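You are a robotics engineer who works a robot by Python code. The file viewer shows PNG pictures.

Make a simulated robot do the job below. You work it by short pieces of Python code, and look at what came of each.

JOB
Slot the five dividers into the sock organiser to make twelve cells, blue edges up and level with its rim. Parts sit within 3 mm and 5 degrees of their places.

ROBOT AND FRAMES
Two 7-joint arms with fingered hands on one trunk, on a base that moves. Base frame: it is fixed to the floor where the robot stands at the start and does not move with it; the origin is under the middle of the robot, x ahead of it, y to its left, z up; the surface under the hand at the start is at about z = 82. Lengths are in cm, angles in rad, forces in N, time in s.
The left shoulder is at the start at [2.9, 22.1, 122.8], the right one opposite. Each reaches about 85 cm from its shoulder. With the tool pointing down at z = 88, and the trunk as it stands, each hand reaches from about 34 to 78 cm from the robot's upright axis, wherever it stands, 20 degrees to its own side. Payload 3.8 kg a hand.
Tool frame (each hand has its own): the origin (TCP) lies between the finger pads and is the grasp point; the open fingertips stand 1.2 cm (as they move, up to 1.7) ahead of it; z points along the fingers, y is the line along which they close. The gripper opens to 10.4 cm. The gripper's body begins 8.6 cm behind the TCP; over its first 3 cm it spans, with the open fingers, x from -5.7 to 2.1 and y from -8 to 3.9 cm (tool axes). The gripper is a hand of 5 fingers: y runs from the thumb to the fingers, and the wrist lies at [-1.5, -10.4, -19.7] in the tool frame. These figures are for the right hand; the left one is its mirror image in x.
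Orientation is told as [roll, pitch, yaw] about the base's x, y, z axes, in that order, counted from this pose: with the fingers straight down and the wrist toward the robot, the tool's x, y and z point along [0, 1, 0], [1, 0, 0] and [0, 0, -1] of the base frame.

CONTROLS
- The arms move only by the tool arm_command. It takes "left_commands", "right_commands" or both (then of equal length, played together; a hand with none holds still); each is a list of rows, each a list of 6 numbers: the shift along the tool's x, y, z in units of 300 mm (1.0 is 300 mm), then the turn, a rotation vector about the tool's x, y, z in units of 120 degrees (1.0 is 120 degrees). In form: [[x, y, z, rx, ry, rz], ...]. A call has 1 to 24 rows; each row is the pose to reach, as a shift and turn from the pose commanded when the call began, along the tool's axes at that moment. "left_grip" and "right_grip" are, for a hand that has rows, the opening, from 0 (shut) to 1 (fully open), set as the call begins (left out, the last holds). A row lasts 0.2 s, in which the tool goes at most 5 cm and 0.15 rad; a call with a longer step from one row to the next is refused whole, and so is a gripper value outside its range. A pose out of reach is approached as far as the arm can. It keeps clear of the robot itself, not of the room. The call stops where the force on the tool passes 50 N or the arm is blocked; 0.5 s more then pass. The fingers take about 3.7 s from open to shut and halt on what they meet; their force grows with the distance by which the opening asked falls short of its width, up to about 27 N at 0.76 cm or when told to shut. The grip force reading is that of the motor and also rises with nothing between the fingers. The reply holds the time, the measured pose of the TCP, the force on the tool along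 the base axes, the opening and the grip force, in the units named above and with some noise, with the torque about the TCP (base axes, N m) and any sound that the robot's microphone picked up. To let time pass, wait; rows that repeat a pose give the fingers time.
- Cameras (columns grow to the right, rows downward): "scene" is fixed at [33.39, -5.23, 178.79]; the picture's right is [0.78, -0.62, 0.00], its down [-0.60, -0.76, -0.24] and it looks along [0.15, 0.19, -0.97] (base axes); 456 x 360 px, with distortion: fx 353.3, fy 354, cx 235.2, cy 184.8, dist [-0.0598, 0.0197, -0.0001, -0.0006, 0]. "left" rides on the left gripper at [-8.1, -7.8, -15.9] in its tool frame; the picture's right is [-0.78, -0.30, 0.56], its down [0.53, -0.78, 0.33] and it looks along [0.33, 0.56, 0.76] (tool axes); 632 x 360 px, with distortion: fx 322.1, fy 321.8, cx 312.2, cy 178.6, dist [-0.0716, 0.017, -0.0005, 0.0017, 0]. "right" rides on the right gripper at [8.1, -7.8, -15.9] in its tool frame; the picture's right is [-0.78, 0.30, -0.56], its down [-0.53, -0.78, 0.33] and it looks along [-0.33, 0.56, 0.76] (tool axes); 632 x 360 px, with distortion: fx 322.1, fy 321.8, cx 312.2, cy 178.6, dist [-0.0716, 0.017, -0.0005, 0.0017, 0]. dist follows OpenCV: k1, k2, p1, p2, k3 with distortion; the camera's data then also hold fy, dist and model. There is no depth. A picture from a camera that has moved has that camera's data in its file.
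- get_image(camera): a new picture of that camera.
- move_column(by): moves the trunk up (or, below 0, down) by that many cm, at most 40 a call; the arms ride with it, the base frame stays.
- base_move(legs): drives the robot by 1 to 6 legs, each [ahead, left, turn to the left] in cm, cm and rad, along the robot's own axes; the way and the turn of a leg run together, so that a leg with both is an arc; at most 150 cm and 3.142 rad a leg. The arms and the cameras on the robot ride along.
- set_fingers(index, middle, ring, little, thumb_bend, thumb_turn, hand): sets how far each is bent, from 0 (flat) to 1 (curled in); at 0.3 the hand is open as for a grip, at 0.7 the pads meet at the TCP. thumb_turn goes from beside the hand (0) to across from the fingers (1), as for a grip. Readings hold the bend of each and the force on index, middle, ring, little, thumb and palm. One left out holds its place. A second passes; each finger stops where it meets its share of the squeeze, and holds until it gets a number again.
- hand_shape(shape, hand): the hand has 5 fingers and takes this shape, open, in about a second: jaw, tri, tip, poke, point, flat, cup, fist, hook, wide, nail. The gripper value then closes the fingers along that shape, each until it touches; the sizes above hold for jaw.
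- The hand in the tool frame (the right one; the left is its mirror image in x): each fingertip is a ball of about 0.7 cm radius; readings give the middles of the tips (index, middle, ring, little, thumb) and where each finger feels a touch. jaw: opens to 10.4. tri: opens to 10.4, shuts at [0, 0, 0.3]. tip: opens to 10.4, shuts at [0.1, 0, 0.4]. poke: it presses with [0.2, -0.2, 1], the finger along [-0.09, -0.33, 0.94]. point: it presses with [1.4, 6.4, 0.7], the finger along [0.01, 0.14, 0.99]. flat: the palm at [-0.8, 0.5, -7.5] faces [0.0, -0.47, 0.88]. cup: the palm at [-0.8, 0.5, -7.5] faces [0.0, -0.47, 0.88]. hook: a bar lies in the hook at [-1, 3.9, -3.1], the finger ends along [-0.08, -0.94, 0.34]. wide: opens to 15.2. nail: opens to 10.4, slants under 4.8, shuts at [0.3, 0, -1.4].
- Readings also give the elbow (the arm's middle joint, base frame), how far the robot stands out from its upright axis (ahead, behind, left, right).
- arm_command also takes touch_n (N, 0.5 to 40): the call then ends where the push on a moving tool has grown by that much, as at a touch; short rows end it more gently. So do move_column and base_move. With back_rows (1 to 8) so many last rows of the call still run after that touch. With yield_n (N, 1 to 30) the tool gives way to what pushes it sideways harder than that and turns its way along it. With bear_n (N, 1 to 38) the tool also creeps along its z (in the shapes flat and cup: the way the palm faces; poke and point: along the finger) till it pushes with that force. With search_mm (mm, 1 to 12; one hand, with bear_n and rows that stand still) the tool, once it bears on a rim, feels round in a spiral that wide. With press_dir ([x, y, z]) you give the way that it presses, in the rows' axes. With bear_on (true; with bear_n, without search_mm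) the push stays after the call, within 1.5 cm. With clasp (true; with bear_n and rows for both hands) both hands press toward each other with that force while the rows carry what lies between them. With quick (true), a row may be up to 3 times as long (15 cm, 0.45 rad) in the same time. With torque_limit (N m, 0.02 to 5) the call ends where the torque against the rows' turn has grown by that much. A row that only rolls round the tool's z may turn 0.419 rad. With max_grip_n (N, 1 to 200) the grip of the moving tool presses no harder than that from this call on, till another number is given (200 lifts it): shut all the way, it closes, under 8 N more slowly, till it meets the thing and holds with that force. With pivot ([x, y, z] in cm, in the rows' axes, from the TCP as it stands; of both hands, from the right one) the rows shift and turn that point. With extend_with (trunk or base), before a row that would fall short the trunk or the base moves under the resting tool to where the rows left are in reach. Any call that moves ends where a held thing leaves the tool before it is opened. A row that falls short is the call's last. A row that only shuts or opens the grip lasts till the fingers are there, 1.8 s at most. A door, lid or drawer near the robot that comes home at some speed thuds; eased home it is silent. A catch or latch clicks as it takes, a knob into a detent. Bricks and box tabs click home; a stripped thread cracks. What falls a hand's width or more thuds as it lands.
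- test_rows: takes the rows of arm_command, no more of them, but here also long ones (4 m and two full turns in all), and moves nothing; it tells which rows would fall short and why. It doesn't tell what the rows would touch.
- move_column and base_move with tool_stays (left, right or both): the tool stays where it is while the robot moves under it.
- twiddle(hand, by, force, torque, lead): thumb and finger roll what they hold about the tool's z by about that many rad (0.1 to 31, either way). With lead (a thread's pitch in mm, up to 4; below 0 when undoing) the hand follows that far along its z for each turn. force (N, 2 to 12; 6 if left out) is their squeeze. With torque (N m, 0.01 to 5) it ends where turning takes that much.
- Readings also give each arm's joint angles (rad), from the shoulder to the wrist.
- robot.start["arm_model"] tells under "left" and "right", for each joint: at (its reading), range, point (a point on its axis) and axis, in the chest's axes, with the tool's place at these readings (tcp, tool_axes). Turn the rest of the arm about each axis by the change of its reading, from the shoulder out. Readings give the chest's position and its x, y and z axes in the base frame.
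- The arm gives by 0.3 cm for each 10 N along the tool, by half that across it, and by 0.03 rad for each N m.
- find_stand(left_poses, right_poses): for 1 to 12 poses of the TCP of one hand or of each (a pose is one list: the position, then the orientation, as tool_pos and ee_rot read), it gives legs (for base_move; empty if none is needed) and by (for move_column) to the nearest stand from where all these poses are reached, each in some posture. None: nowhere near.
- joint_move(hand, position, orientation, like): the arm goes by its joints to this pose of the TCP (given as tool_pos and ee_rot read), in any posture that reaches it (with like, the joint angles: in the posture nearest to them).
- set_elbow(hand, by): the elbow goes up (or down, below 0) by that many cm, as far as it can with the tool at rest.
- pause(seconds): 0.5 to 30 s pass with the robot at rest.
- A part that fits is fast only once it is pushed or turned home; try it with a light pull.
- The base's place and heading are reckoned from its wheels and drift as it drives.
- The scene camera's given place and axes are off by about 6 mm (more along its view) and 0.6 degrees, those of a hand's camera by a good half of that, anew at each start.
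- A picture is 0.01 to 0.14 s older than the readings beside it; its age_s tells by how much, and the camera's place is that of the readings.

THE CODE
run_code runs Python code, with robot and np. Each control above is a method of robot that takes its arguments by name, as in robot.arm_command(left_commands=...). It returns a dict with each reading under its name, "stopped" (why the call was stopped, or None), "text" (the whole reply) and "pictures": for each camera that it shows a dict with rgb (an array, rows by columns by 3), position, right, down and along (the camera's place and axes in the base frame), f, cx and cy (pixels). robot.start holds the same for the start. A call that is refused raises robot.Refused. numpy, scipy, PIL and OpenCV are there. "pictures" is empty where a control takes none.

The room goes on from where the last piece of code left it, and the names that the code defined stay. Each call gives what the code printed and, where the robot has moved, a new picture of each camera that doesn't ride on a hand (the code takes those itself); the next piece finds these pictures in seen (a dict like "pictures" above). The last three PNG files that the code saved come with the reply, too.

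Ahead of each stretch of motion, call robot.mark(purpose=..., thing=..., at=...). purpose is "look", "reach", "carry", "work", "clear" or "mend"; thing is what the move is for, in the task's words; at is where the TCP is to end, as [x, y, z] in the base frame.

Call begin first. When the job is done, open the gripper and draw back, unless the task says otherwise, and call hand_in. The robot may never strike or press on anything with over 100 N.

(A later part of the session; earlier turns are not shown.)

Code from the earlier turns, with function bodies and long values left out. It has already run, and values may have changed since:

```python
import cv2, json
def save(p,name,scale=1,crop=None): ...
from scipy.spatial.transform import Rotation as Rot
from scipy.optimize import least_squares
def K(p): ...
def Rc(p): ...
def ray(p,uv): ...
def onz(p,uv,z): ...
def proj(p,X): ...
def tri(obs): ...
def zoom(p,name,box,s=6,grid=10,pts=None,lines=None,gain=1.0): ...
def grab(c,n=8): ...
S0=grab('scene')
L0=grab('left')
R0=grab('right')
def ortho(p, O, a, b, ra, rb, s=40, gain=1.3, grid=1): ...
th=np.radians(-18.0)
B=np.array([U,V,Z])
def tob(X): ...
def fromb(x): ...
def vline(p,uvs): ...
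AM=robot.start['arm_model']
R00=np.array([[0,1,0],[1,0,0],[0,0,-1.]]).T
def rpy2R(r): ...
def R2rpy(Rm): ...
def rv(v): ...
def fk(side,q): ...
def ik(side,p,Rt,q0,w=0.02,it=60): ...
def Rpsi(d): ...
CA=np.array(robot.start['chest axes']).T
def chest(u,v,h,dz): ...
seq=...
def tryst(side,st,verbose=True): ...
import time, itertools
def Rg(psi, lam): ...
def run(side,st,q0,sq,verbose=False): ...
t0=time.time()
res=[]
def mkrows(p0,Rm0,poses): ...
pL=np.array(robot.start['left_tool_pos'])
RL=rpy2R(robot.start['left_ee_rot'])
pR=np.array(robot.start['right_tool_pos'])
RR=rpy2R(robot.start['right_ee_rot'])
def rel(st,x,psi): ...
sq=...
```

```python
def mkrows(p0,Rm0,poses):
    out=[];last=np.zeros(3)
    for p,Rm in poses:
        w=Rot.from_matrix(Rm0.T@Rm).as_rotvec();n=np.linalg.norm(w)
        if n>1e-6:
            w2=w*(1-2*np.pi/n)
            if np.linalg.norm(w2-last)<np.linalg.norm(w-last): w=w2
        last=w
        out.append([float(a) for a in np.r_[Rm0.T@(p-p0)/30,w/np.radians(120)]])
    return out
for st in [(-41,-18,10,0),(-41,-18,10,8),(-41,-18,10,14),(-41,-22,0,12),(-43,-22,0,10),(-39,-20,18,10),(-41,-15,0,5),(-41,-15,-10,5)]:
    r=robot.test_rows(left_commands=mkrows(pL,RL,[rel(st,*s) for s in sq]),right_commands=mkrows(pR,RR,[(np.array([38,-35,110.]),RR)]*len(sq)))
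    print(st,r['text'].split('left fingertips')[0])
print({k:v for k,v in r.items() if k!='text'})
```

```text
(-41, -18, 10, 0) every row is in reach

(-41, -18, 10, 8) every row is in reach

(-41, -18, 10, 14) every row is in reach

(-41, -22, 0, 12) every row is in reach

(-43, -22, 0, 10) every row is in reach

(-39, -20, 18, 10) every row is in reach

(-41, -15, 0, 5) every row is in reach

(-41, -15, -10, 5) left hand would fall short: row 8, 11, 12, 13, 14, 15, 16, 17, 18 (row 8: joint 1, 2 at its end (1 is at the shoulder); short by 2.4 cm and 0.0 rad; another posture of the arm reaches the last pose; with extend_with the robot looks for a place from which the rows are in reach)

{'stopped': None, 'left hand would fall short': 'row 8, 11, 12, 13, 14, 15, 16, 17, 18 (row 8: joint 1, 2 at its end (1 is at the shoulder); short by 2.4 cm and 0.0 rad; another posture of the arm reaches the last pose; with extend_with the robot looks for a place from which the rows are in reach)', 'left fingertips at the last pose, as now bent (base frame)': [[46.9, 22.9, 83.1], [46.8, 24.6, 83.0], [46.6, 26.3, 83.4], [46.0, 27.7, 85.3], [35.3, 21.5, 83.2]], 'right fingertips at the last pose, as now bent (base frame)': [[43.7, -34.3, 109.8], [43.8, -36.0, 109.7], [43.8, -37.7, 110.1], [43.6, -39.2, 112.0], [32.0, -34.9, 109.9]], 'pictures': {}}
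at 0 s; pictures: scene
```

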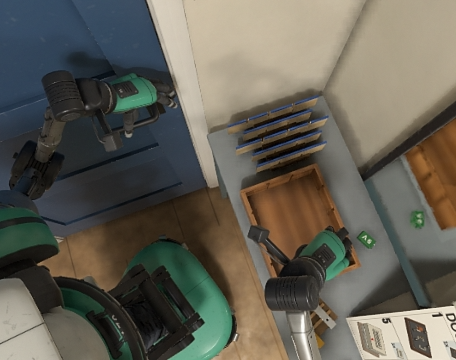

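```python
print('board corner',tob(onz(S0,[(346.5,317.5),(363,359)],82)))
for z in (100,105,110,115): print(z,tob(onz(S0,[(448,305.5)],z)))
print('battery, mirrored',tob(onz(S0,[(366,239),(417,219)],83.5)))
um=27.3
mir=lambda x:fromb([2*um-x[0],x[1],x[2]])
pts=[tob([24.1,-40.8,115.3]),tob([38,-13,126]),[-27,-65,110],[-27,-65,100],[-40,-55,80],[-12,-60,100]]
uv=proj(R0,[mir(x) for x in pts]);print(uv)
zoom(R0,'a.png',(300,0,632,360),4,grid=20,pts=uv,gain=1.2)
for st in [(-44,-20,8,0),(-43,-19,8,0),(-43,-19,12,0),(-43,-19,18,0)]:
    u,v,h,dz=st
    r=robot.test_rows(left_commands=mkrows(pL,RL,[rel(st,*s) for s in sq]),right_commands=mkrows(pR,RR,[rel(st,[-2,-34,104],45)]*len(sq)))
    print(st,r['text'].split('left fingertips')[0],rel(st,[-2,-34,104],45)[0])
```

```text
board corner [[  4.328 -25.931  82.   ]
 [  4.198 -36.793  82.   ]]
100 [[ 21.856 -27.806 100.   ]]
105 [[ 19.275 -26.331 105.   ]]
110 [[ 16.693 -24.856 110.   ]]
115 [[ 14.112 -23.382 115.   ]]
battery, mirrored [[17.204 -9.092 83.5  ]
 [32.913 -9.205 83.5  ]]
[[624.802 105.874]
 [618.375 -62.896]
 [637.598 171.629]
 [592.353 184.089]
 [508.599 158.982]
 [585.536 204.594]]
(-44, -20, 8, 0) every row is in reach
 [ 39.643 -19.709 104.   ]
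(-43, -19, 8, 0) every row is in reach
 [ 38.513 -20.56  104.   ]
(-43, -19, 12, 0) every row is in reach
 [ 36.985 -23.197 104.   ]
(-43, -19, 18, 0) every row is in reach
 [ 34.358 -26.936 104.   ]
at 0 s; pictures: scene, a.png
```

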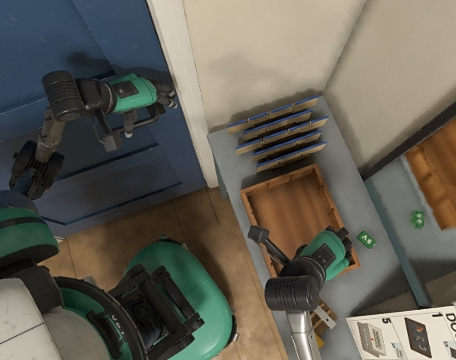

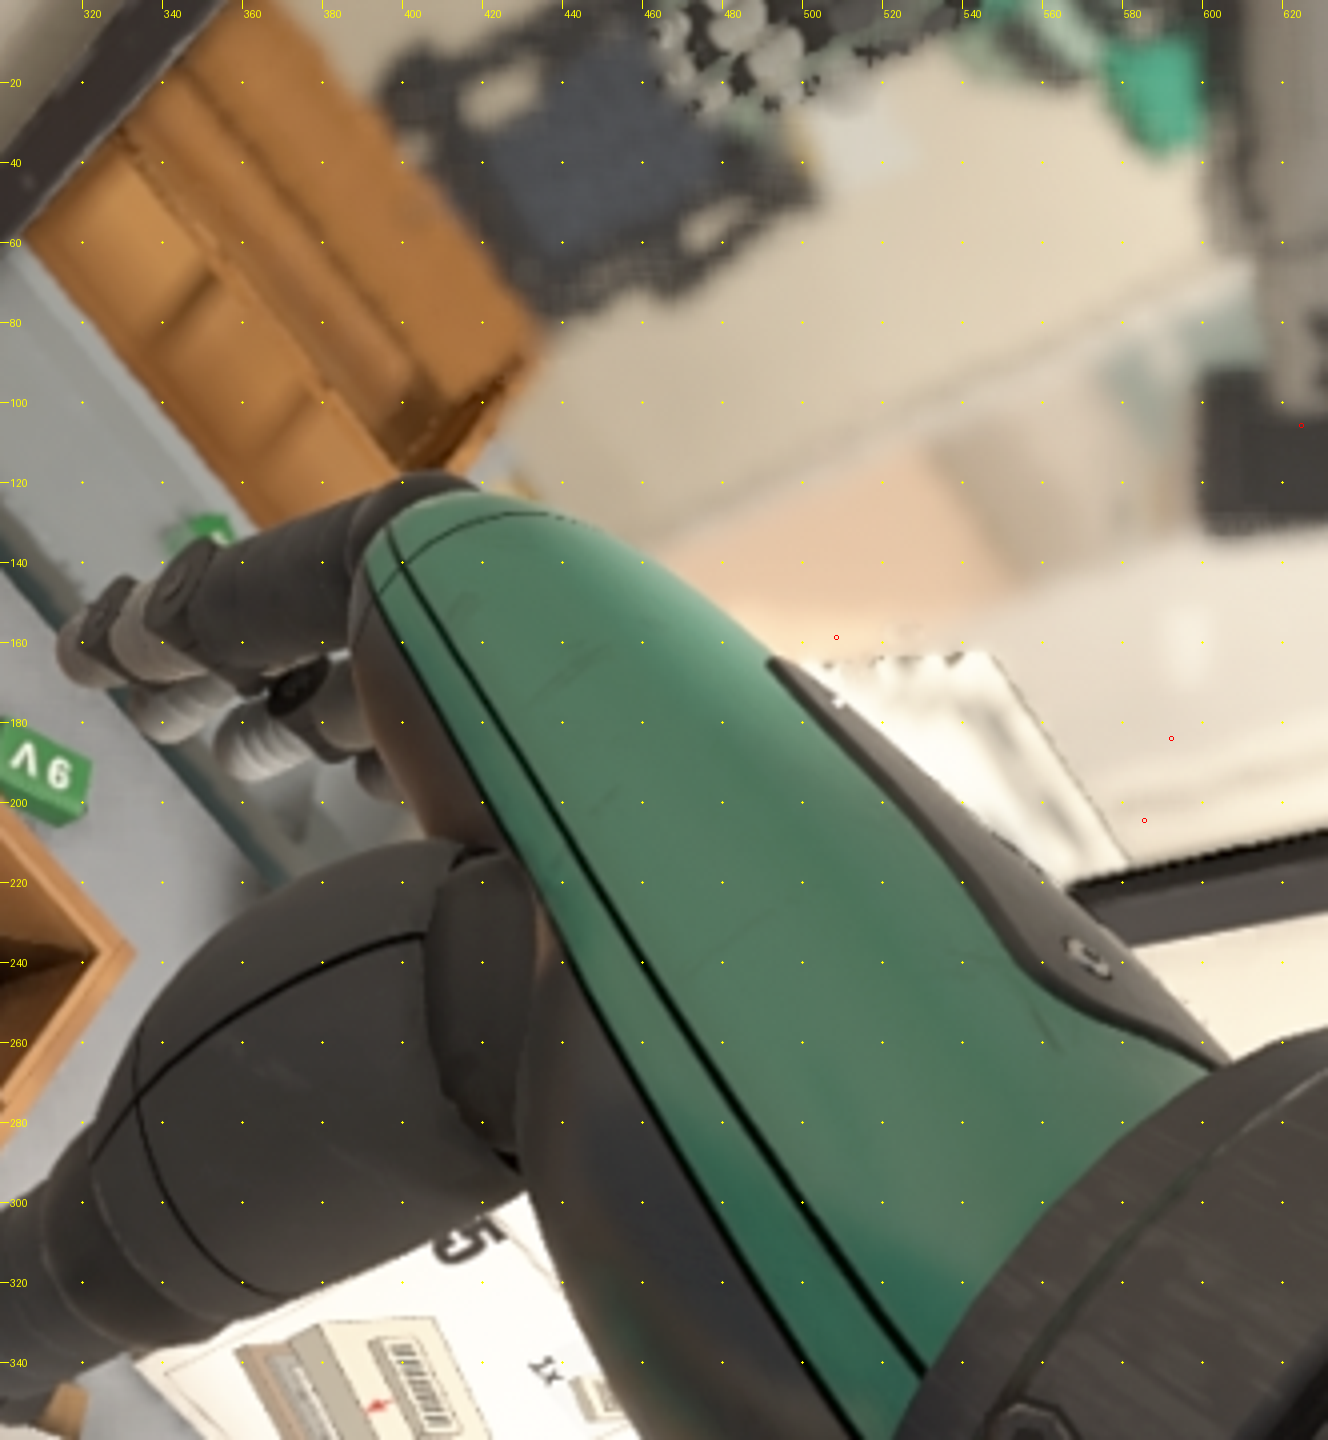

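```python
def mount(p,pos,Rm): return Rm.T@(p['position']-pos), Rc(p)@Rm
MR=mount(R0,pR,RR);ML=mount(L0,pL,RL);print(MR,ML)
def vcam(side,pos,Rm,M=None):
    M=M or (MR if side=='right' else ML)
    p=dict(R0 if side=='right' else L0);p['position']=pos+Rm@M[0];p['right'],p['down'],p['along']=M[1]@Rm.T;return p
gp=[[-10.2,7.85,89.5],[-10.2,1.4,89.5],[-10.2,-6,89.5],[-3.4,-13.7,89.5],[3.4,-13.7,89.5],[3.4,13.7,89.5],[-3.4,13.7,89.5],[10.2,7.85,89.5],[10.2,-6,89.5]]
for x,psi,tilt in [([-2,-34,104],45,0),([-2,-34,104],60,0),([-2,-33,106],55,10),([-2,-33,108],55,20),([-3,-33,108],45,20)]:
    Rm=Rpsi(psi)@rv([-np.radians(tilt),0,0])
    c=vcam('right',fromb(x),Rm)
    st=(-43,-19,8,0);Rz=rv([0,0,th+np.radians(8)])
    r=robot.test_rows(right_commands=mkrows(pR,RR,[(rel(st,x,psi)[0],Rz.T@Rm)]))
    print(x,psi,tilt,tob(c['position']),'wrist',tob(fromb(x)+Rm@[-1.5,-10.4,-19.7]),r['text'][:60]);print(proj(c,[fromb(g) for g in gp]).round(0).tolist())
```

```text
(array([  8.186,  -7.912, -15.946]), array([[-0.775,  0.295, -0.558],
       [-0.535, -0.776,  0.334],
       [-0.335,  0.557,  0.76 ]])) (array([ -8.089,  -7.606, -16.008]), array([[-0.777, -0.297,  0.555],
       [ 0.535, -0.776,  0.334],
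       [ 0.332,  0.556,  0.762]]))
[-2, -34, 104] 45 0 [-13.383 -33.806 119.946] wrist [ -8.293 -42.415 123.7  ] every row is in reach
right fingertips at the last pose, as 
[[43.0, -94.0], [53.0, -47.0], [65.0, 12.0], [155.0, 80.0], [216.0, 81.0], [162.0, -92.0], [105.0, -111.0], [220.0, -47.0], [248.0, 32.0]]
[-2, -34, 104] 60 0 [-13.045 -36.759 119.946] wrist [ -5.901 -43.757 123.7  ] right hand would fall short: row 1 (row 1: joint 7 at its en
[[151.0, -69.0], [148.0, -34.0], [144.0, 12.0], [205.0, 83.0], [259.0, 96.0], [247.0, -52.0], [204.0, -73.0], [288.0, -9.0], [298.0, 61.0]]
[-2, -33, 106] 55 10 [-14.763 -36.956 120.33 ] wrist [ -8.608 -45.052 123.595] right hand would fall short: row 1 (row 1: joint 7 at its en
[[97.0, -16.0], [97.0, 17.0], [97.0, 62.0], [166.0, 127.0], [221.0, 134.0], [193.0, -6.0], [149.0, -23.0], [236.0, 32.0], [254.0, 97.0]]
[-2, -33, 108] 55 20 [-16.098 -38.862 120.278] wrist [-10.241 -47.385 122.955] right hand would fall short: row 1 (row 1: joint 7 at its en
[[71.0, 34.0], [71.0, 64.0], [71.0, 105.0], [140.0, 166.0], [195.0, 172.0], [164.0, 44.0], [121.0, 29.0], [207.0, 78.0], [225.0, 136.0]]
[-3, -33, 108] 45 20 [-17.902 -36.325 120.278] wrist [-13.614 -45.735 122.955] right hand would fall short: row 1 (row 1: joint 4 at its en
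[[13.0, 24.0], [21.0, 61.0], [32.0, 109.0], [119.0, 166.0], [175.0, 164.0], [118.0, 26.0], [69.0, 12.0], [170.0, 60.0], [200.0, 123.0]]
at 0 s; pictures: scene
```

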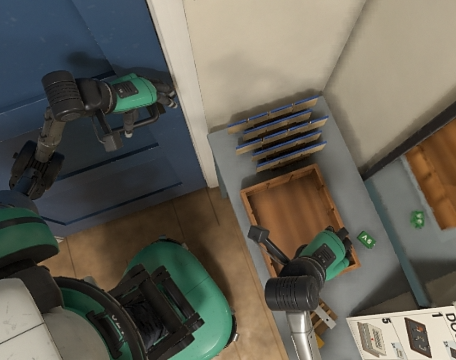

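```python
st=(-43,-19,8,0);cp,cR=chest(*st);Rz=rv([0,0,th+np.radians(8)])
lo,hi=np.array(AM['right']['range']).T;q0=np.array(AM['right']['at'])
def parkcost(q,show=False):
    t,Rm,pts,_=fk('right',q);t=cp+cR@t;Rm=cR@Rm;c=vcam('right',t,Rm)
    uv=proj(c,[fromb(g) for g in gp]);hp=tob([t+Rm@np.array(k) for k in [[0,7,1],[0,-7,1],[-5,7,0],[8,-8,-16],[0,6,-8]]])
    el=tob(cp+cR@pts[3]);n=lambda a:np.minimum(0,a).ravel()
    if show: print(q,tob(t),R2rpy(Rm),'cam',tob(c['position']),'elbow',el,hp,uv.round(0).tolist()); return t,Rm
    return np.r_[n(uv-40)/15,n(270-uv[:,0])/15,n(q-lo-.2)*20,n(hi-q-.2)*20,n(-28-hp[:,1]),n(7-hp[:,0]),n(hp[:,2]-98),n(np.array([el[1]+64]))*.5,(q-q0)*.7]
s=least_squares(parkcost,q0);tp,Rp=parkcost(s.x,True)
prePark=(Rz.T@(tp-fromb([-43,-19,0])),Rz.T@Rp)
print(prePark[0],robot.test_rows(right_commands=mkrows(pR,RR,[prePark]))['text'])
print(robot.test_rows(left_commands=mkrows(pL,RL,[rel(st,*s) for s in sq]),right_commands=mkrows(pR,RR,[prePark]*len(sq)))['text'])
```

```text
[ 1.344  0.96  -0.532  2.126 -1.686  1.772 -1.846] [  0.165 -28.518 125.096] [ 0.455  0.116 -0.301] cam [ -5.626 -28.259 143.812] elbow [-16.032 -60.636 120.039] [[  7.008 -27.986 123.395]
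 [ -6.897 -28.174 125.013]
 [  6.924 -32.918 122.103]
 [ -5.715 -28.451 143.789]
 [  7.002 -31.946 131.539]] [[43.0, 276.0], [78.0, 292.0], [120.0, 311.0], [187.0, 287.0], [207.0, 248.0], [66.0, 190.0], [40.0, 224.0], [117.0, 170.0], [185.0, 197.0]]
[ 41.42  -15.433 125.096] every row is in reach
right fingertips at the last pose, as now bent (base frame): [[47.1, -15.4, 124.6], [46.9, -16.9, 123.7], [46.7, -18.6, 123.3], [46.3, -20.7, 124.4], [35.5, -14.5, 125.7]]
every row is in reach
left fingertips at the last pose, as now bent (base frame): [[54.2, 10.9, 88.1], [54.6, 12.6, 88.0], [54.9, 14.3, 88.4], [54.8, 15.8, 90.3], [42.7, 13.2, 88.2]]
right fingertips at the last pose, as now bent (base frame): [[47.1, -15.4, 124.6], [46.9, -16.9, 123.7], [46.7, -18.6, 123.3], [46.3, -20.7, 124.4], [35.5, -14.5, 125.7]]
at 0 s; pictures: scene
```

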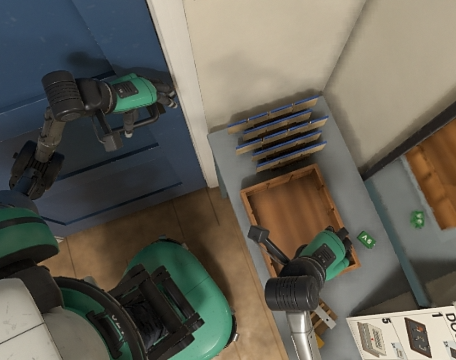

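```python
def pc2(q):
    t,Rm,pts,_=fk('right',q);t=cp+cR@t;Rm=cR@Rm;c=tob(vcam('right',t,Rm)['position'])
    return np.r_[parkcost(q),(c-[-20,-30,118])*[.12,.05,.08]]
s=least_squares(pc2,q0);tp,Rp=parkcost(s.x,True)
prePark=(Rz.T@(tp-fromb([-43,-19,0])),Rz.T@Rp)
print(prePark[0],robot.test_rows(right_commands=mkrows(pR,RR,[prePark]))['text'])
print(robot.test_rows(left_commands=mkrows(pL,RL,[rel(st,*s) for s in sq]),right_commands=mkrows(pR,RR,[prePark]*len(sq)))['text'])
```

```text
[ 0.513  0.889  0.05   2.32  -1.767  1.623 -2.803] [ -1.753 -32.443 113.295] [ 0.198 -0.099  0.351] cam [-12.301 -34.517 129.676] elbow [-23.346 -61.357 107.567] [[  3.681 -27.927 113.01 ]
 [ -7.278 -36.53  111.627]
 [  6.829 -31.938 113.005]
 [-12.252 -34.724 129.683]
 [  3.308 -30.476 121.692]] [[40.0, 73.0], [53.0, 107.0], [69.0, 151.0], [147.0, 185.0], [197.0, 171.0], [128.0, 39.0], [82.0, 41.0], [181.0, 60.0], [216.0, 121.0]]
[ 38.974 -19.053 113.295] every row is in reach
right fingertips at the last pose, as now bent (base frame): [[43.6, -15.5, 113.8], [44.5, -16.9, 113.4], [45.4, -18.4, 113.5], [46.0, -20.2, 115.0], [33.8, -21.9, 112.6]]
every row is in reach
left fingertips at the last pose, as now bent (base frame): [[54.2, 10.9, 88.1], [54.6, 12.6, 88.0], [54.9, 14.3, 88.4], [54.8, 15.8, 90.3], [42.7, 13.2, 88.2]]
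right fingertips at the last pose, as now bent (base frame): [[43.6, -15.5, 113.8], [44.5, -16.9, 113.4], [45.4, -18.4, 113.5], [46.0, -20.2, 115.0], [33.8, -21.9, 112.6]]
at 0 s; pictures: scene
```

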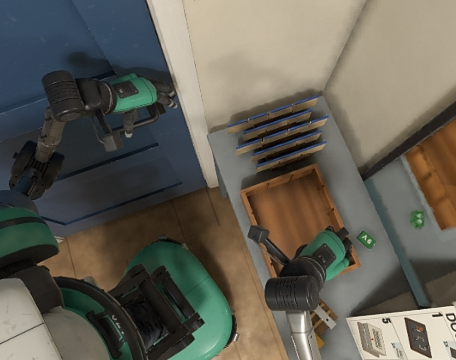

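```python
from scipy.spatial.transform import Slerp
last=robot.start;LOG=[]
def pose(side,r=None):
    r=r or last
    return np.array(r[side+'_tool_pos']),rpy2R(r[side+'_ee_rot'])
def show(r,side='left'):
    p,Rm=pose(side,r)
    print('t',r['clock'],'stop',r['stopped'],'| box',tob(p),'rpy',r[side+'_ee_rot'],'F',(B@np.array(r[side+'_wrist_force'])).round(1),'T',(B@np.array(r[side+'_ft_torque'])).round(2),'w',r[side+'_gripper_width'],r[side+'_gripper_force'],'ff',r[side+'_finger forces'],'elbow',tob(r[side+'_elbow']).round(0),'q',r[side+'_joint angles'])
    ex={k:v for k,v in r.items() if k not in robot.start}
    if ex: print('   ',ex)
def send(side,poses,grip=None,ref=None,**kw):
    global last
    p0,Rm0=ref or pose(side)
    a={side+'_commands':mkrows(p0,Rm0,poses)}
    if grip is not None: a[side+'_grip']=grip
    last=robot.arm_command(**a,**kw);LOG.append(last);show(last,side);return last
def line(a,b,n=None,vs=3.5,vr=.13,ease=True):
    d=np.linalg.norm(b[0]-a[0]);w=Rot.from_matrix(a[1].T@b[1]).as_rotvec()
    n=n or max(2,int(np.ceil((1.5 if ease else 1)*max(d/vs,np.linalg.norm(w)/vr))))
    s=np.arange(1,n+1)/n
    if ease: s=3*s*s-2*s**3
    return [(a[0]+(b[0]-a[0])*k,a[1]@rv(w*k)) for k in s]
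robot.mark(purpose='clear',thing='sock organiser',at=[float(x) for x in prePark[0]])
send('right',line(pose('right'),prePark))
R1=grab('right');S1=grab('scene');r1=last
x0,y0,h0=last['robot x, y, heading'];tg=fromb([-43,-19,0]);dh=th+np.radians(8)-h0
d=rv([0,0,-(h0+dh/2)])@(tg-[x0,y0,0]);print(d,dh)
save(R1,'a.png',2)
```

```text
t 1.8 stop None | box [ -9.361 -15.943 113.32 ] rpy [0.191, -0.1, 0.523] F [-0.7 -0.  -0.6] T [ 0.01 -0.01 -0.04] w 10.34 0.1 ff [0.0, 0.0, 0.1, 0.1, 0.0, 0.0] elbow [-29. -56. 122.] q [1.004, 1.494, -0.627, 2.33, -1.459, 1.065, -2.761]
    {"right joints allow a turn about the tool's z of": [5.934, -0.175]}
[  7.091 -10.653   0.   ] -0.17053292519943294
at 2 s; pictures: scene, a.png
```

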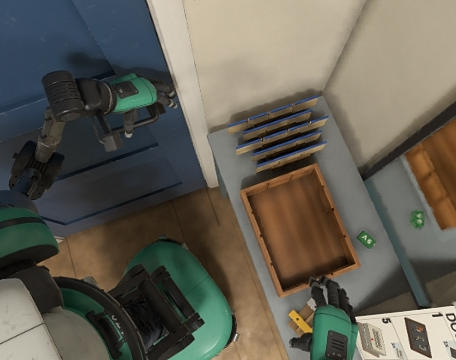

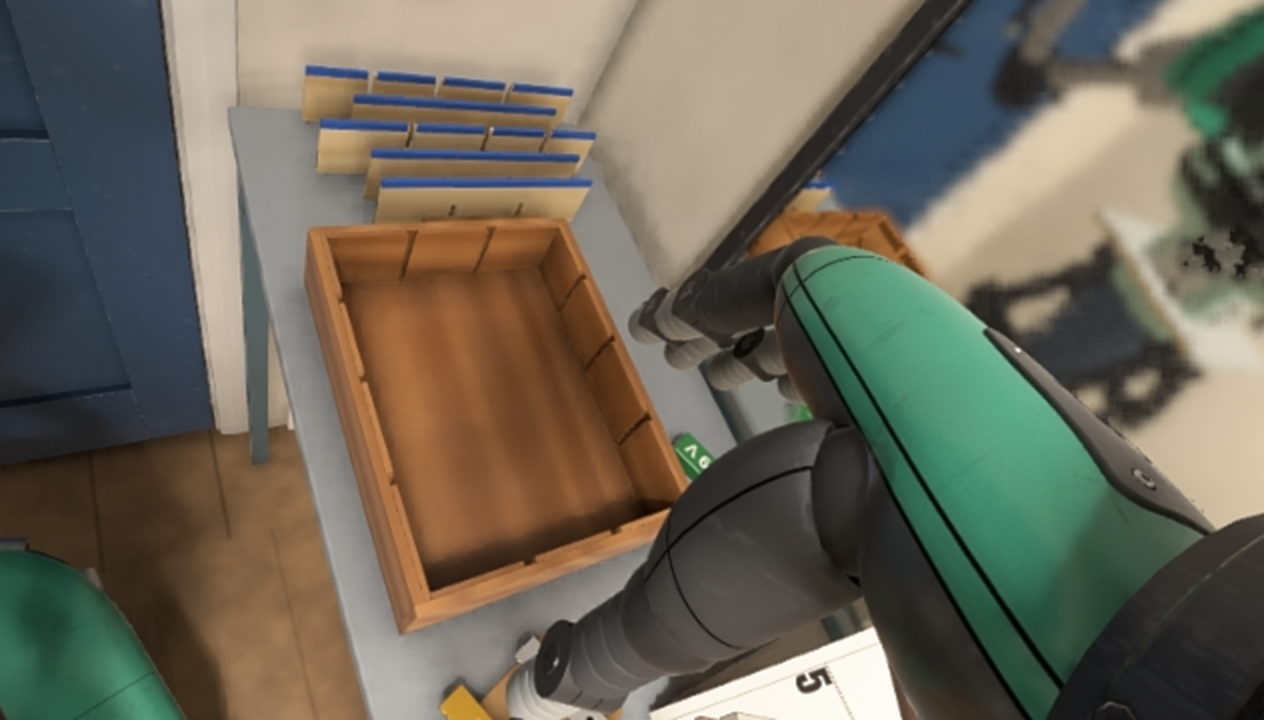

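```python
pl,_=pose('left')
robot.mark(purpose='reach',thing='dividers',at=[float(x) for x in tg+Rz@pl])
last=robot.base_move(legs=[[float(d[0]),float(d[1]),float(dh)]]);show(last);show(last,'right');print(last['robot x, y, heading'],last['chest position'])
R2=grab('right');S2=grab('scene');L2=grab('left');r2=last
save(R2,'a.png',2);save(L2,'b.png',2)
```

```text
t 3.5 stop None | box [ -9.335  17.954 110.   ] rpy [0.001, 0.001, -0.156] F [ 0.9 -0.6  0.2] T [0.   0.03 0.  ] w 10.36 0.1 ff [0.0, 0.0, 0.0, 0.1, 0.0, 0.1] elbow [-38.  24. 102.] q [0.34, 0.7, 0.293, 2.395, 0.84, -1.99, 0.361]
t 3.5 stop None | box [ -1.269 -31.725 113.23 ] rpy [0.196, -0.097, 0.365] F [-0.  -0.3  0.2] T [ 0.02 -0.   -0.01] w 10.34 0.1 ff [0.1, 0.0, 0.0, 0.1, 0.0, 0.0] elbow [-27. -68. 122.] q [1.005, 1.491, -0.627, 2.327, -1.459, 1.07, -2.761]
[6.19, -11.67, -0.157] [5.24, -11.42, 123.04]
at 4 s; pictures: scene, a.png, b.png
```

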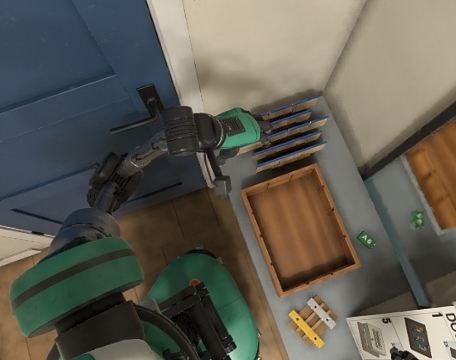

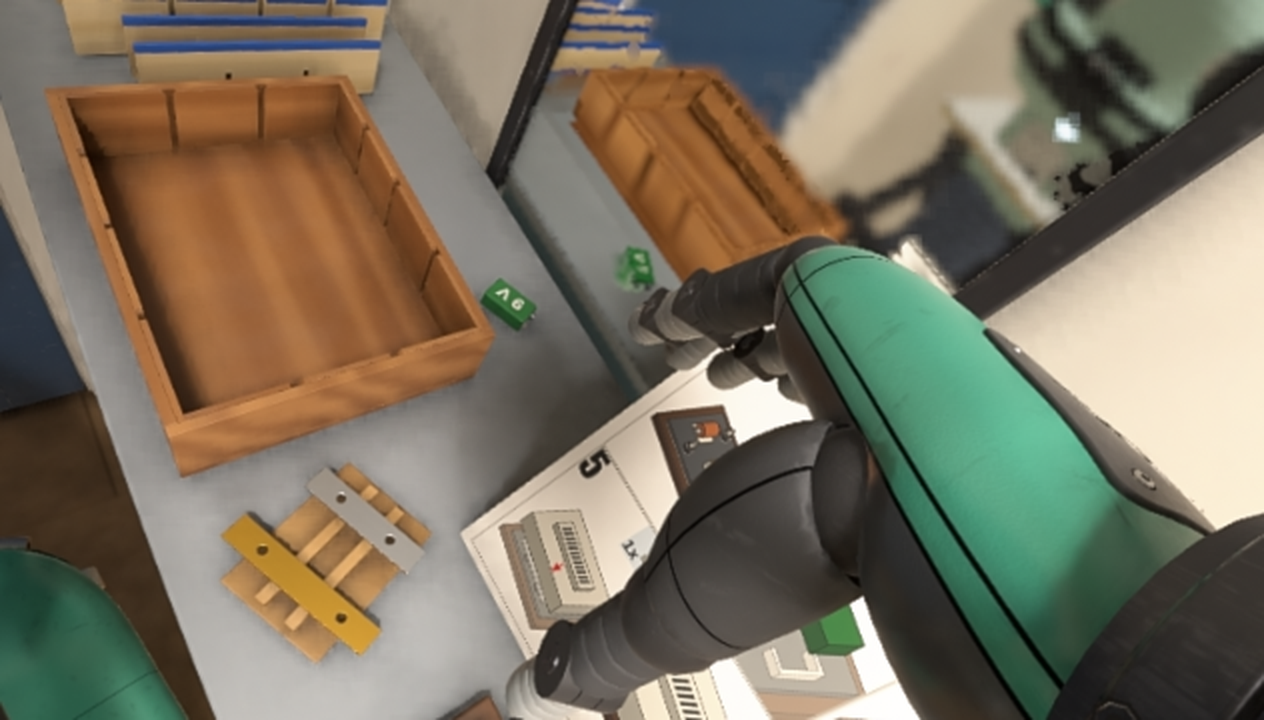

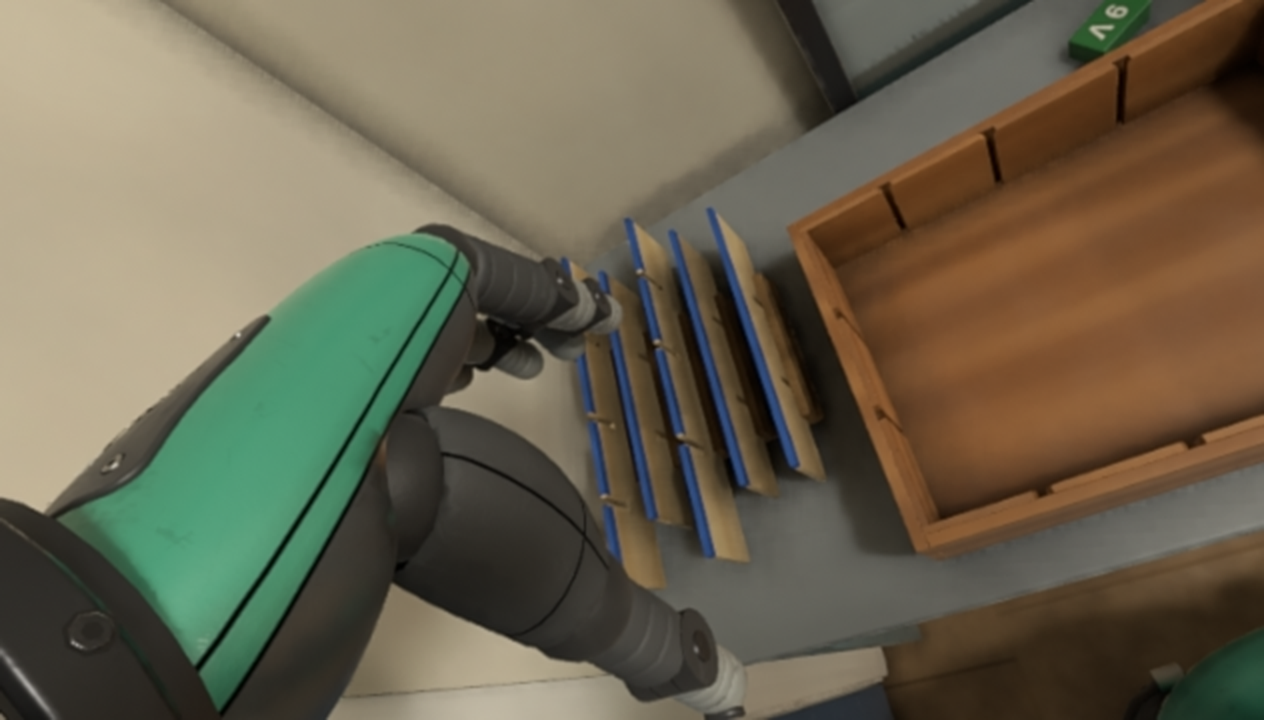

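```python
src=r'''
from scipy.ndimage import map_coordinates, gaussian_filter1d
def pj(p,X):
    c=(X-p['position'])@Rc(p).T
    x=c[...,0]/c[...,2];y=c[...,1]/c[...,2];r2=x*x+y*y;k1,k2,p1,p2,k3=p['dist'];g=1+k1*r2+k2*r2*r2
    return np.stack([p['f']*(x*g+2*p1*x*y+p2*(r2+2*x*x))+p['cx'],p['fy']*(y*g+p1*(r2+2*y*y)+2*p2*x*y)+p['cy']],-1)
def cam(name,W):
    v=VW[name];p=dict(v['p']);Rm=Rc(p);u_,_,vt=np.linalg.svd(Rm);Rm=u_@vt;o=np.array(p['position'],float)
    e=W['m_'+v['cam']]+W.get('n_'+name,np.zeros(6))
    o=o+Rm.T@e[:3];Rm=rv(e[3:]).T@Rm
    if v.get('old'):
        q=W['odo'];Q=rv([0,0,q[2]]);o=Q@o+[q[0],q[1],0];Rm=Rm@Q.T
    p['position']=o;p['right'],p['down'],p['along']=Rm;return p
def opose(o,W):
    q=W[o]
    if o.startswith('box'): return fromb([q[0],q[1],W['zr'][0]]),B.T@rv([0,0,q[2]])
    return fromb(q[:3]),B.T@rv([0,0,q[5]])@rv([0,q[4],0])@rv([q[3],0,0])
def hlen(o,W): return W['len'][0 if o[1] in '35' else 1]/2
def edges(o,W):
    E=[]
    if o.startswith('box'):
        a,b,ai,bi,df,dt=W['dim']
        def ring(a,b,z,t):
            c=[(a,b),(-a,b),(-a,-b),(a,-b)]
            for i in range(4): E.append(([*c[i],z],[*c[(i+1)%4],z],t))
        ring(a,b,0,'o');ring(ai,bi,0,'i');ring(a,b,-dt,'t');ring(ai,bi,-df,'f')
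        for s in(1,-1):
            for t in(1,-1): E.append(([s*a,t*b,0],[s*a,t*b,-dt],'v'))
    else:
        l=hlen(o,W);H,T,hb=W['dd'];T=T/2
        for s in(1,-1):
            E.append(([-l,s*T,0],[l,s*T,0],'top'));E.append(([-l,s*T,-hb],[l,s*T,-hb],'band'));E.append(([-l,s*T,-H],[l,s*T,-H],'bot'))
            for t in(1,-1): E.append(([t*l,s*T,-hb],[t*l,s*T,-H],'end'))
            E.append(([s*l,-T,0],[s*l,T,0],'tip'))
    return np.array([e[0] for e in E],float),np.array([e[1] for e in E],float),[e[2] for e in E]
def solids(o,W):
    if o.startswith('box'):
        a,b,ai,bi,df,dt=W['dim']
        return [([ai,-b,-dt],[a,b,0]),([-a,-b,-dt],[-ai,b,0]),([-a,bi,-dt],[a,b,0]),([-a,-b,-dt],[a,-bi,0]),([-a,-b,-dt],[a,b,-df])]
    l=hlen(o,W);H,T,hb=W['dd'];S_=[([-l,-T/2,-H],[l,T/2,0])]
    if len(o)==2: S_.append(([-6.6,-1.2,-H-.8],[6.6,1.2,-H+2.2]))
    return S_
def hidden(X,c,objs,W):
    h=np.zeros(len(X),bool)
    for o in objs:
        t,Rm=opose(o,W);x=(X-t)@Rm;d=(c-t)@Rm-x;d=d/np.linalg.norm(d,axis=1)[:,None]+1e-12
        for lo,hi in solids(o,W):
            t1=(np.array(lo)+.004-x)/d;t2=(np.array(hi)-.004-x)/d
            a=np.minimum(t1,t2).max(1);b=np.maximum(t1,t2).min(1);h|=(b>a)&(b>.01)
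    return h
def measure(name,W,rng=3.,only=None):
    v=VW[name];p=cam(name,W);im=p['rgbf'];out=[];Hh,Ww=im.shape[:2]
    for o in v['objs']:
        if only and o not in only: continue
        A,Bb,tp=edges(o,W);t,Rm=opose(o,W);cl=(p['position']-t)@Rm;I=[];Sg=[];Q=[];N=[];Wt=[]
        for i,k in enumerate(tp):
            a=A[i]
            if k=='top' and (cl[1]-a[1])*np.sign(a[1])>0: continue
            if k in('band','bot') and (cl[1]-a[1])*np.sign(a[1])<.08*abs(cl[2]): continue
            if k in('end','v'):
                fy=(cl[1]-a[1])*np.sign(a[1])>0;fx=(cl[0]-a[0])*np.sign(a[0])>0
                if fx==fy: continue
            if k=='tip' and (cl[0]-a[0])*np.sign(a[0])>0: continue
            ln=np.linalg.norm(Bb[i]-a);n=1 if k=='tip' else int(ln/(.35 if k=='end' else .6))
            s=np.array([.5]) if n==1 else np.linspace(.5/ln,1-.5/ln,n)
            X=(a+s[:,None]*(Bb[i]-a))@Rm.T+t
            cc=(X-p['position'])@Rc(p).T
            uv=pj(p,X);d=pj(p,X+Rm@(Bb[i]-a)/ln*.01)-uv;d/=np.linalg.norm(d,axis=1)[:,None];nn=np.c_[-d[:,1],d[:,0]]
            ok=(cc[:,2]>3)&(np.hypot(cc[:,0],cc[:,1])<1.5*cc[:,2])&(uv[:,0]>4)&(uv[:,0]<Ww-5)&(uv[:,1]>4)&(uv[:,1]<Hh-5)&~hidden(X,p['position'],v['objs'],W)
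            if v.get('mask') is not None: ok&=~v['mask'][np.clip(uv[:,1].round().astype(int),0,Hh-1),np.clip(uv[:,0].round().astype(int),0,Ww-1)]
            if not ok.any(): continue
            s,uv,nn=s[ok],uv[ok],nn[ok];ts=np.arange(-rng-2,rng+2.01,.1)
            G=uv[:,None]+ts[None,:,None]*nn[:,None];dd=np.c_[nn[:,1],-nn[:,0]][:,None]
            pr=np.mean([np.stack([map_coordinates(im[...,c],[(G+j*dd)[...,1],(G+j*dd)[...,0]],order=1,mode='nearest') for c in range(3)],-1) for j in(-1,0,1)],0)
            g=gaussian_filter1d(pr,5,axis=1,order=1)*10
            g=np.linalg.norm(g,axis=2)
            pk=np.zeros_like(g);pk[:,1:-1]=np.where((g[:,1:-1]>=g[:,2:])&(g[:,1:-1]>g[:,:-2]),g[:,1:-1],0)
            sc=pk*np.exp(-.5*(ts/(rng*.7))**2)*(abs(ts)<=rng);j=sc.argmax(1);ar=np.arange(len(j));gm=pk[ar,j]*(sc[ar,j]>0)
            ok=gm>3.5;j=np.clip(j,1,len(ts)-2)
            off=ts[j]+.05*(g[ar,j-1]-g[ar,j+1])/(g[ar,j-1]-2*g[ar,j]+g[ar,j+1]-1e-9)
            I+=[i]*ok.sum();Sg+=list(s[ok]);Q+=list((uv+off[:,None]*nn)[ok]);N+=list(nn[ok]);Wt+=list(np.minimum(1,gm[ok]/12)*{'f':.3,'t':.5,'tip':1.5}.get(k,1))
        if I: out.append((name,o,np.array(I),np.array(Sg),np.array(Q),np.array(N),np.array(Wt)))
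    return out
def resid1(m,W,p=None):
    name,o,I,s,Q,N,wt=m;p=p or cam(name,W);A,Bb,_=edges(o,W);t,Rm=opose(o,W)
    return ((pj(p,(A[I]+s[:,None]*(Bb[I]-A[I]))@Rm.T+t)-Q)*N).sum(1)
def deps(m):
    name,o=m[:2];v=VW[name]
    return {o,'m_'+v['cam'],'n_'+name}|({'odo'} if v.get('old') else set())|({'dim','zr'} if o.startswith('box') else {'len','dd'})
def fit(names,free,rngs=(4,3,2,1.5),only=None,verbose=True):
    free=[k for k in free if k in W];idx={};n=0
    for k in free: idx[k]=n;n+=len(W[k])
    for rng in rngs:
        M=[m for nm in names for m in measure(nm,W,rng,only)]
        for it in range(4):
            Hs=np.zeros((n,n));g=np.zeros(n)
            for m in M:
                r=resid1(m,W);w=m[6]**2/(1+(r/(rng*.15))**2)/.6**2;cols=[];J=[]
                for k in deps(m):
                    if k in idx:
                        for j in range(len(W[k])):
                            W[k][j]+=1e-5;J.append((resid1(m,W)-r)/1e-5);W[k][j]-=1e-5;cols.append(idx[k]+j)
                if cols: J=np.array(J);Hs[np.ix_(cols,cols)]+=(J*w)@J.T;g[cols]+=(J*w)@r
            for k in free:
                mu,sd=PR[k];sl=np.arange(idx[k],idx[k]+len(mu));Hs[sl,sl]+=1/sd**2;g[sl]+=(W[k]-mu)/sd**2
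            dx=-np.linalg.solve(Hs,g)
            for k in free: W[k]+=dx[idx[k]:idx[k]+len(W[k])]
    sd=np.sqrt(np.diag(np.linalg.inv(Hs)))
    if verbose:
        for k in free:
            if verbose>1 or not k.startswith('n_'): print(k,np.array2string(W[k],precision=4),'+-',sd[idx[k]:idx[k]+len(W[k])].round(3))
        print({nm:round(float(np.median(np.abs(np.concatenate([resid1(m,W) for m in M if m[0]==nm]+[[0]])))),2) for nm in names})
    return M
def par(k,mu,sd): W[k]=np.array(mu,float);PR[k]=(np.array(mu,float),np.array(sd,float)*np.ones(len(mu)))
def armmask(p,r,own=None):
    m=np.zeros(p['rgb'].shape[:2],np.uint8)
    for side in('left','right'):
        if side==own: continue
        t,Rm=pose(side,r);sx=1 if side=='right' else -1;T=lambda x,y,z:t+Rm@np.array([sx*x,y,z])
        wr=T(-1.5,-10.4,-19.7);ft=np.array(r[side+'_fingertips'])
        caps=[(np.array(r[side+'_elbow']),wr,5.),(wr,wr,7.5),(wr,T(-1.5,-5,-12),5),(T(-1.7,-3,-10),T(-1.7,1.5,-8),4.8),(T(0,-7,-16),T(9,-8.5,-17),2),(T(9,-8.5,-17),T(9,-8.5,-17),2.8),(T(0,-4,-7),t+Rm@ft[4],1.8)]+[(t+Rm@(f*[1,0,0]+[0,4,-5]),t+Rm@f,1.4) for f in ft[:4]]
        for a,b,rad in caps:
            for s in np.linspace(0,1,12):
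                X=a+(b-a)*s;c=Rc(p)@(X-p['position'])
                if c[2]>3 and np.hypot(c[0],c[1])<1.8*c[2]: cv2.circle(m,tuple(int(k) for k in pj(p,X)),int(rad*p['f']/c[2]),1,-1)
    return m>0
def polymask(pl,mirror=False):
    m=np.zeros((360,632),np.uint8);cv2.fillPoly(m,[np.array([((624-x) if mirror else x,y) for x,y in pl],np.int32)],1);return m>0
OPENL=[(-10,240),(25,245),(170,115),(222,105),(305,132),(318,158),(295,188),(250,200),(305,240),(378,325),(380,365),(-10,365)]
def addview(name,p,c,r,objs,old=False,poly=OPENL):
    m=armmask(p,r,c)
    if c!='scene': m|=polymask(poly,c=='right')
    VW[name]=dict(p=p,cam=c,objs=list(objs),old=old,mask=m,r=r)
    if c!='scene': par('n_'+name,np.zeros(6),[.04]*3+[.0015]*3)
def overlay(name,fn,box=None,s=2,M=None,gain=1.3):
    v=VW[name];p=cam(name,W);Ls=[]
    for o in v['objs']:
        A,Bb,tp=edges(o,W);t,Rm=opose(o,W)
        for a,b in zip(A,Bb):
            X=(a+np.linspace(0,1,60)[:,None]*(b-a))@Rm.T+t;h=hidden(X,p['position'],v['objs'],W);uv=pj(p,X);cc=(X-p['position'])@Rc(p).T
            h|=np.hypot(cc[:,0],cc[:,1])>1.6*cc[:,2]
            Ls+=[uv[i:i+2] for i in range(0,59,2) if not(h[i] or h[i+1])]
    q=dict(p);q['rgb']=np.where(v['mask'][...,None],p['rgb']*.75,p['rgb'])
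    zoom(q,fn,box or (0,0,p['rgb'].shape[1],360),s,grid=0 if s<4 else 10,lines=Ls,gain=gain)
'''
exec(src)
W={};PR={};VW={}
par('m_scene',np.zeros(6),[.6,.6,1,.01,.01,.01]);par('m_left',np.zeros(6),[.3]*3+[.006]*3);par('m_right',np.zeros(6),[.3]*3+[.006]*3);par('odo',[0,0,0],[.3,.3,.005])
par('box',[0,0,0],[2,2,.1]);par('zr',[89.5],1);par('dim',[10.95,14.45,9.85,13.35,6.6,7.4],1);par('len',[27.2,20.3],1);par('dd',[6.6,.42,.6],.5)
for i,v in enumerate([19.05,22.4,25.7,29,32.3]): par('D%d'%(i+1),[5.8,v,89.5,0,0,0],[2,2,2,.05,.01,.02])
RACK=['D1','D2','D3','D4','D5'];ALL=['box']+RACK
addview('S1',S1,'scene',r1,ALL)
for nm,p,c,r,old in [('L0',L0,'left',robot.start,1),('R0',R0,'right',robot.start,1),('R1',R1,'right',r1,1),('R2',R2,'right',r2,0),('L2',L2,'left',r2,0)]: addview(nm,p,c,r,ALL,old)
overlay('L2','a.png');overlay('R2','b.png');overlay('R1','c.png')
```

```text
at 4 s; pictures: a.png, b.png, c.png
```

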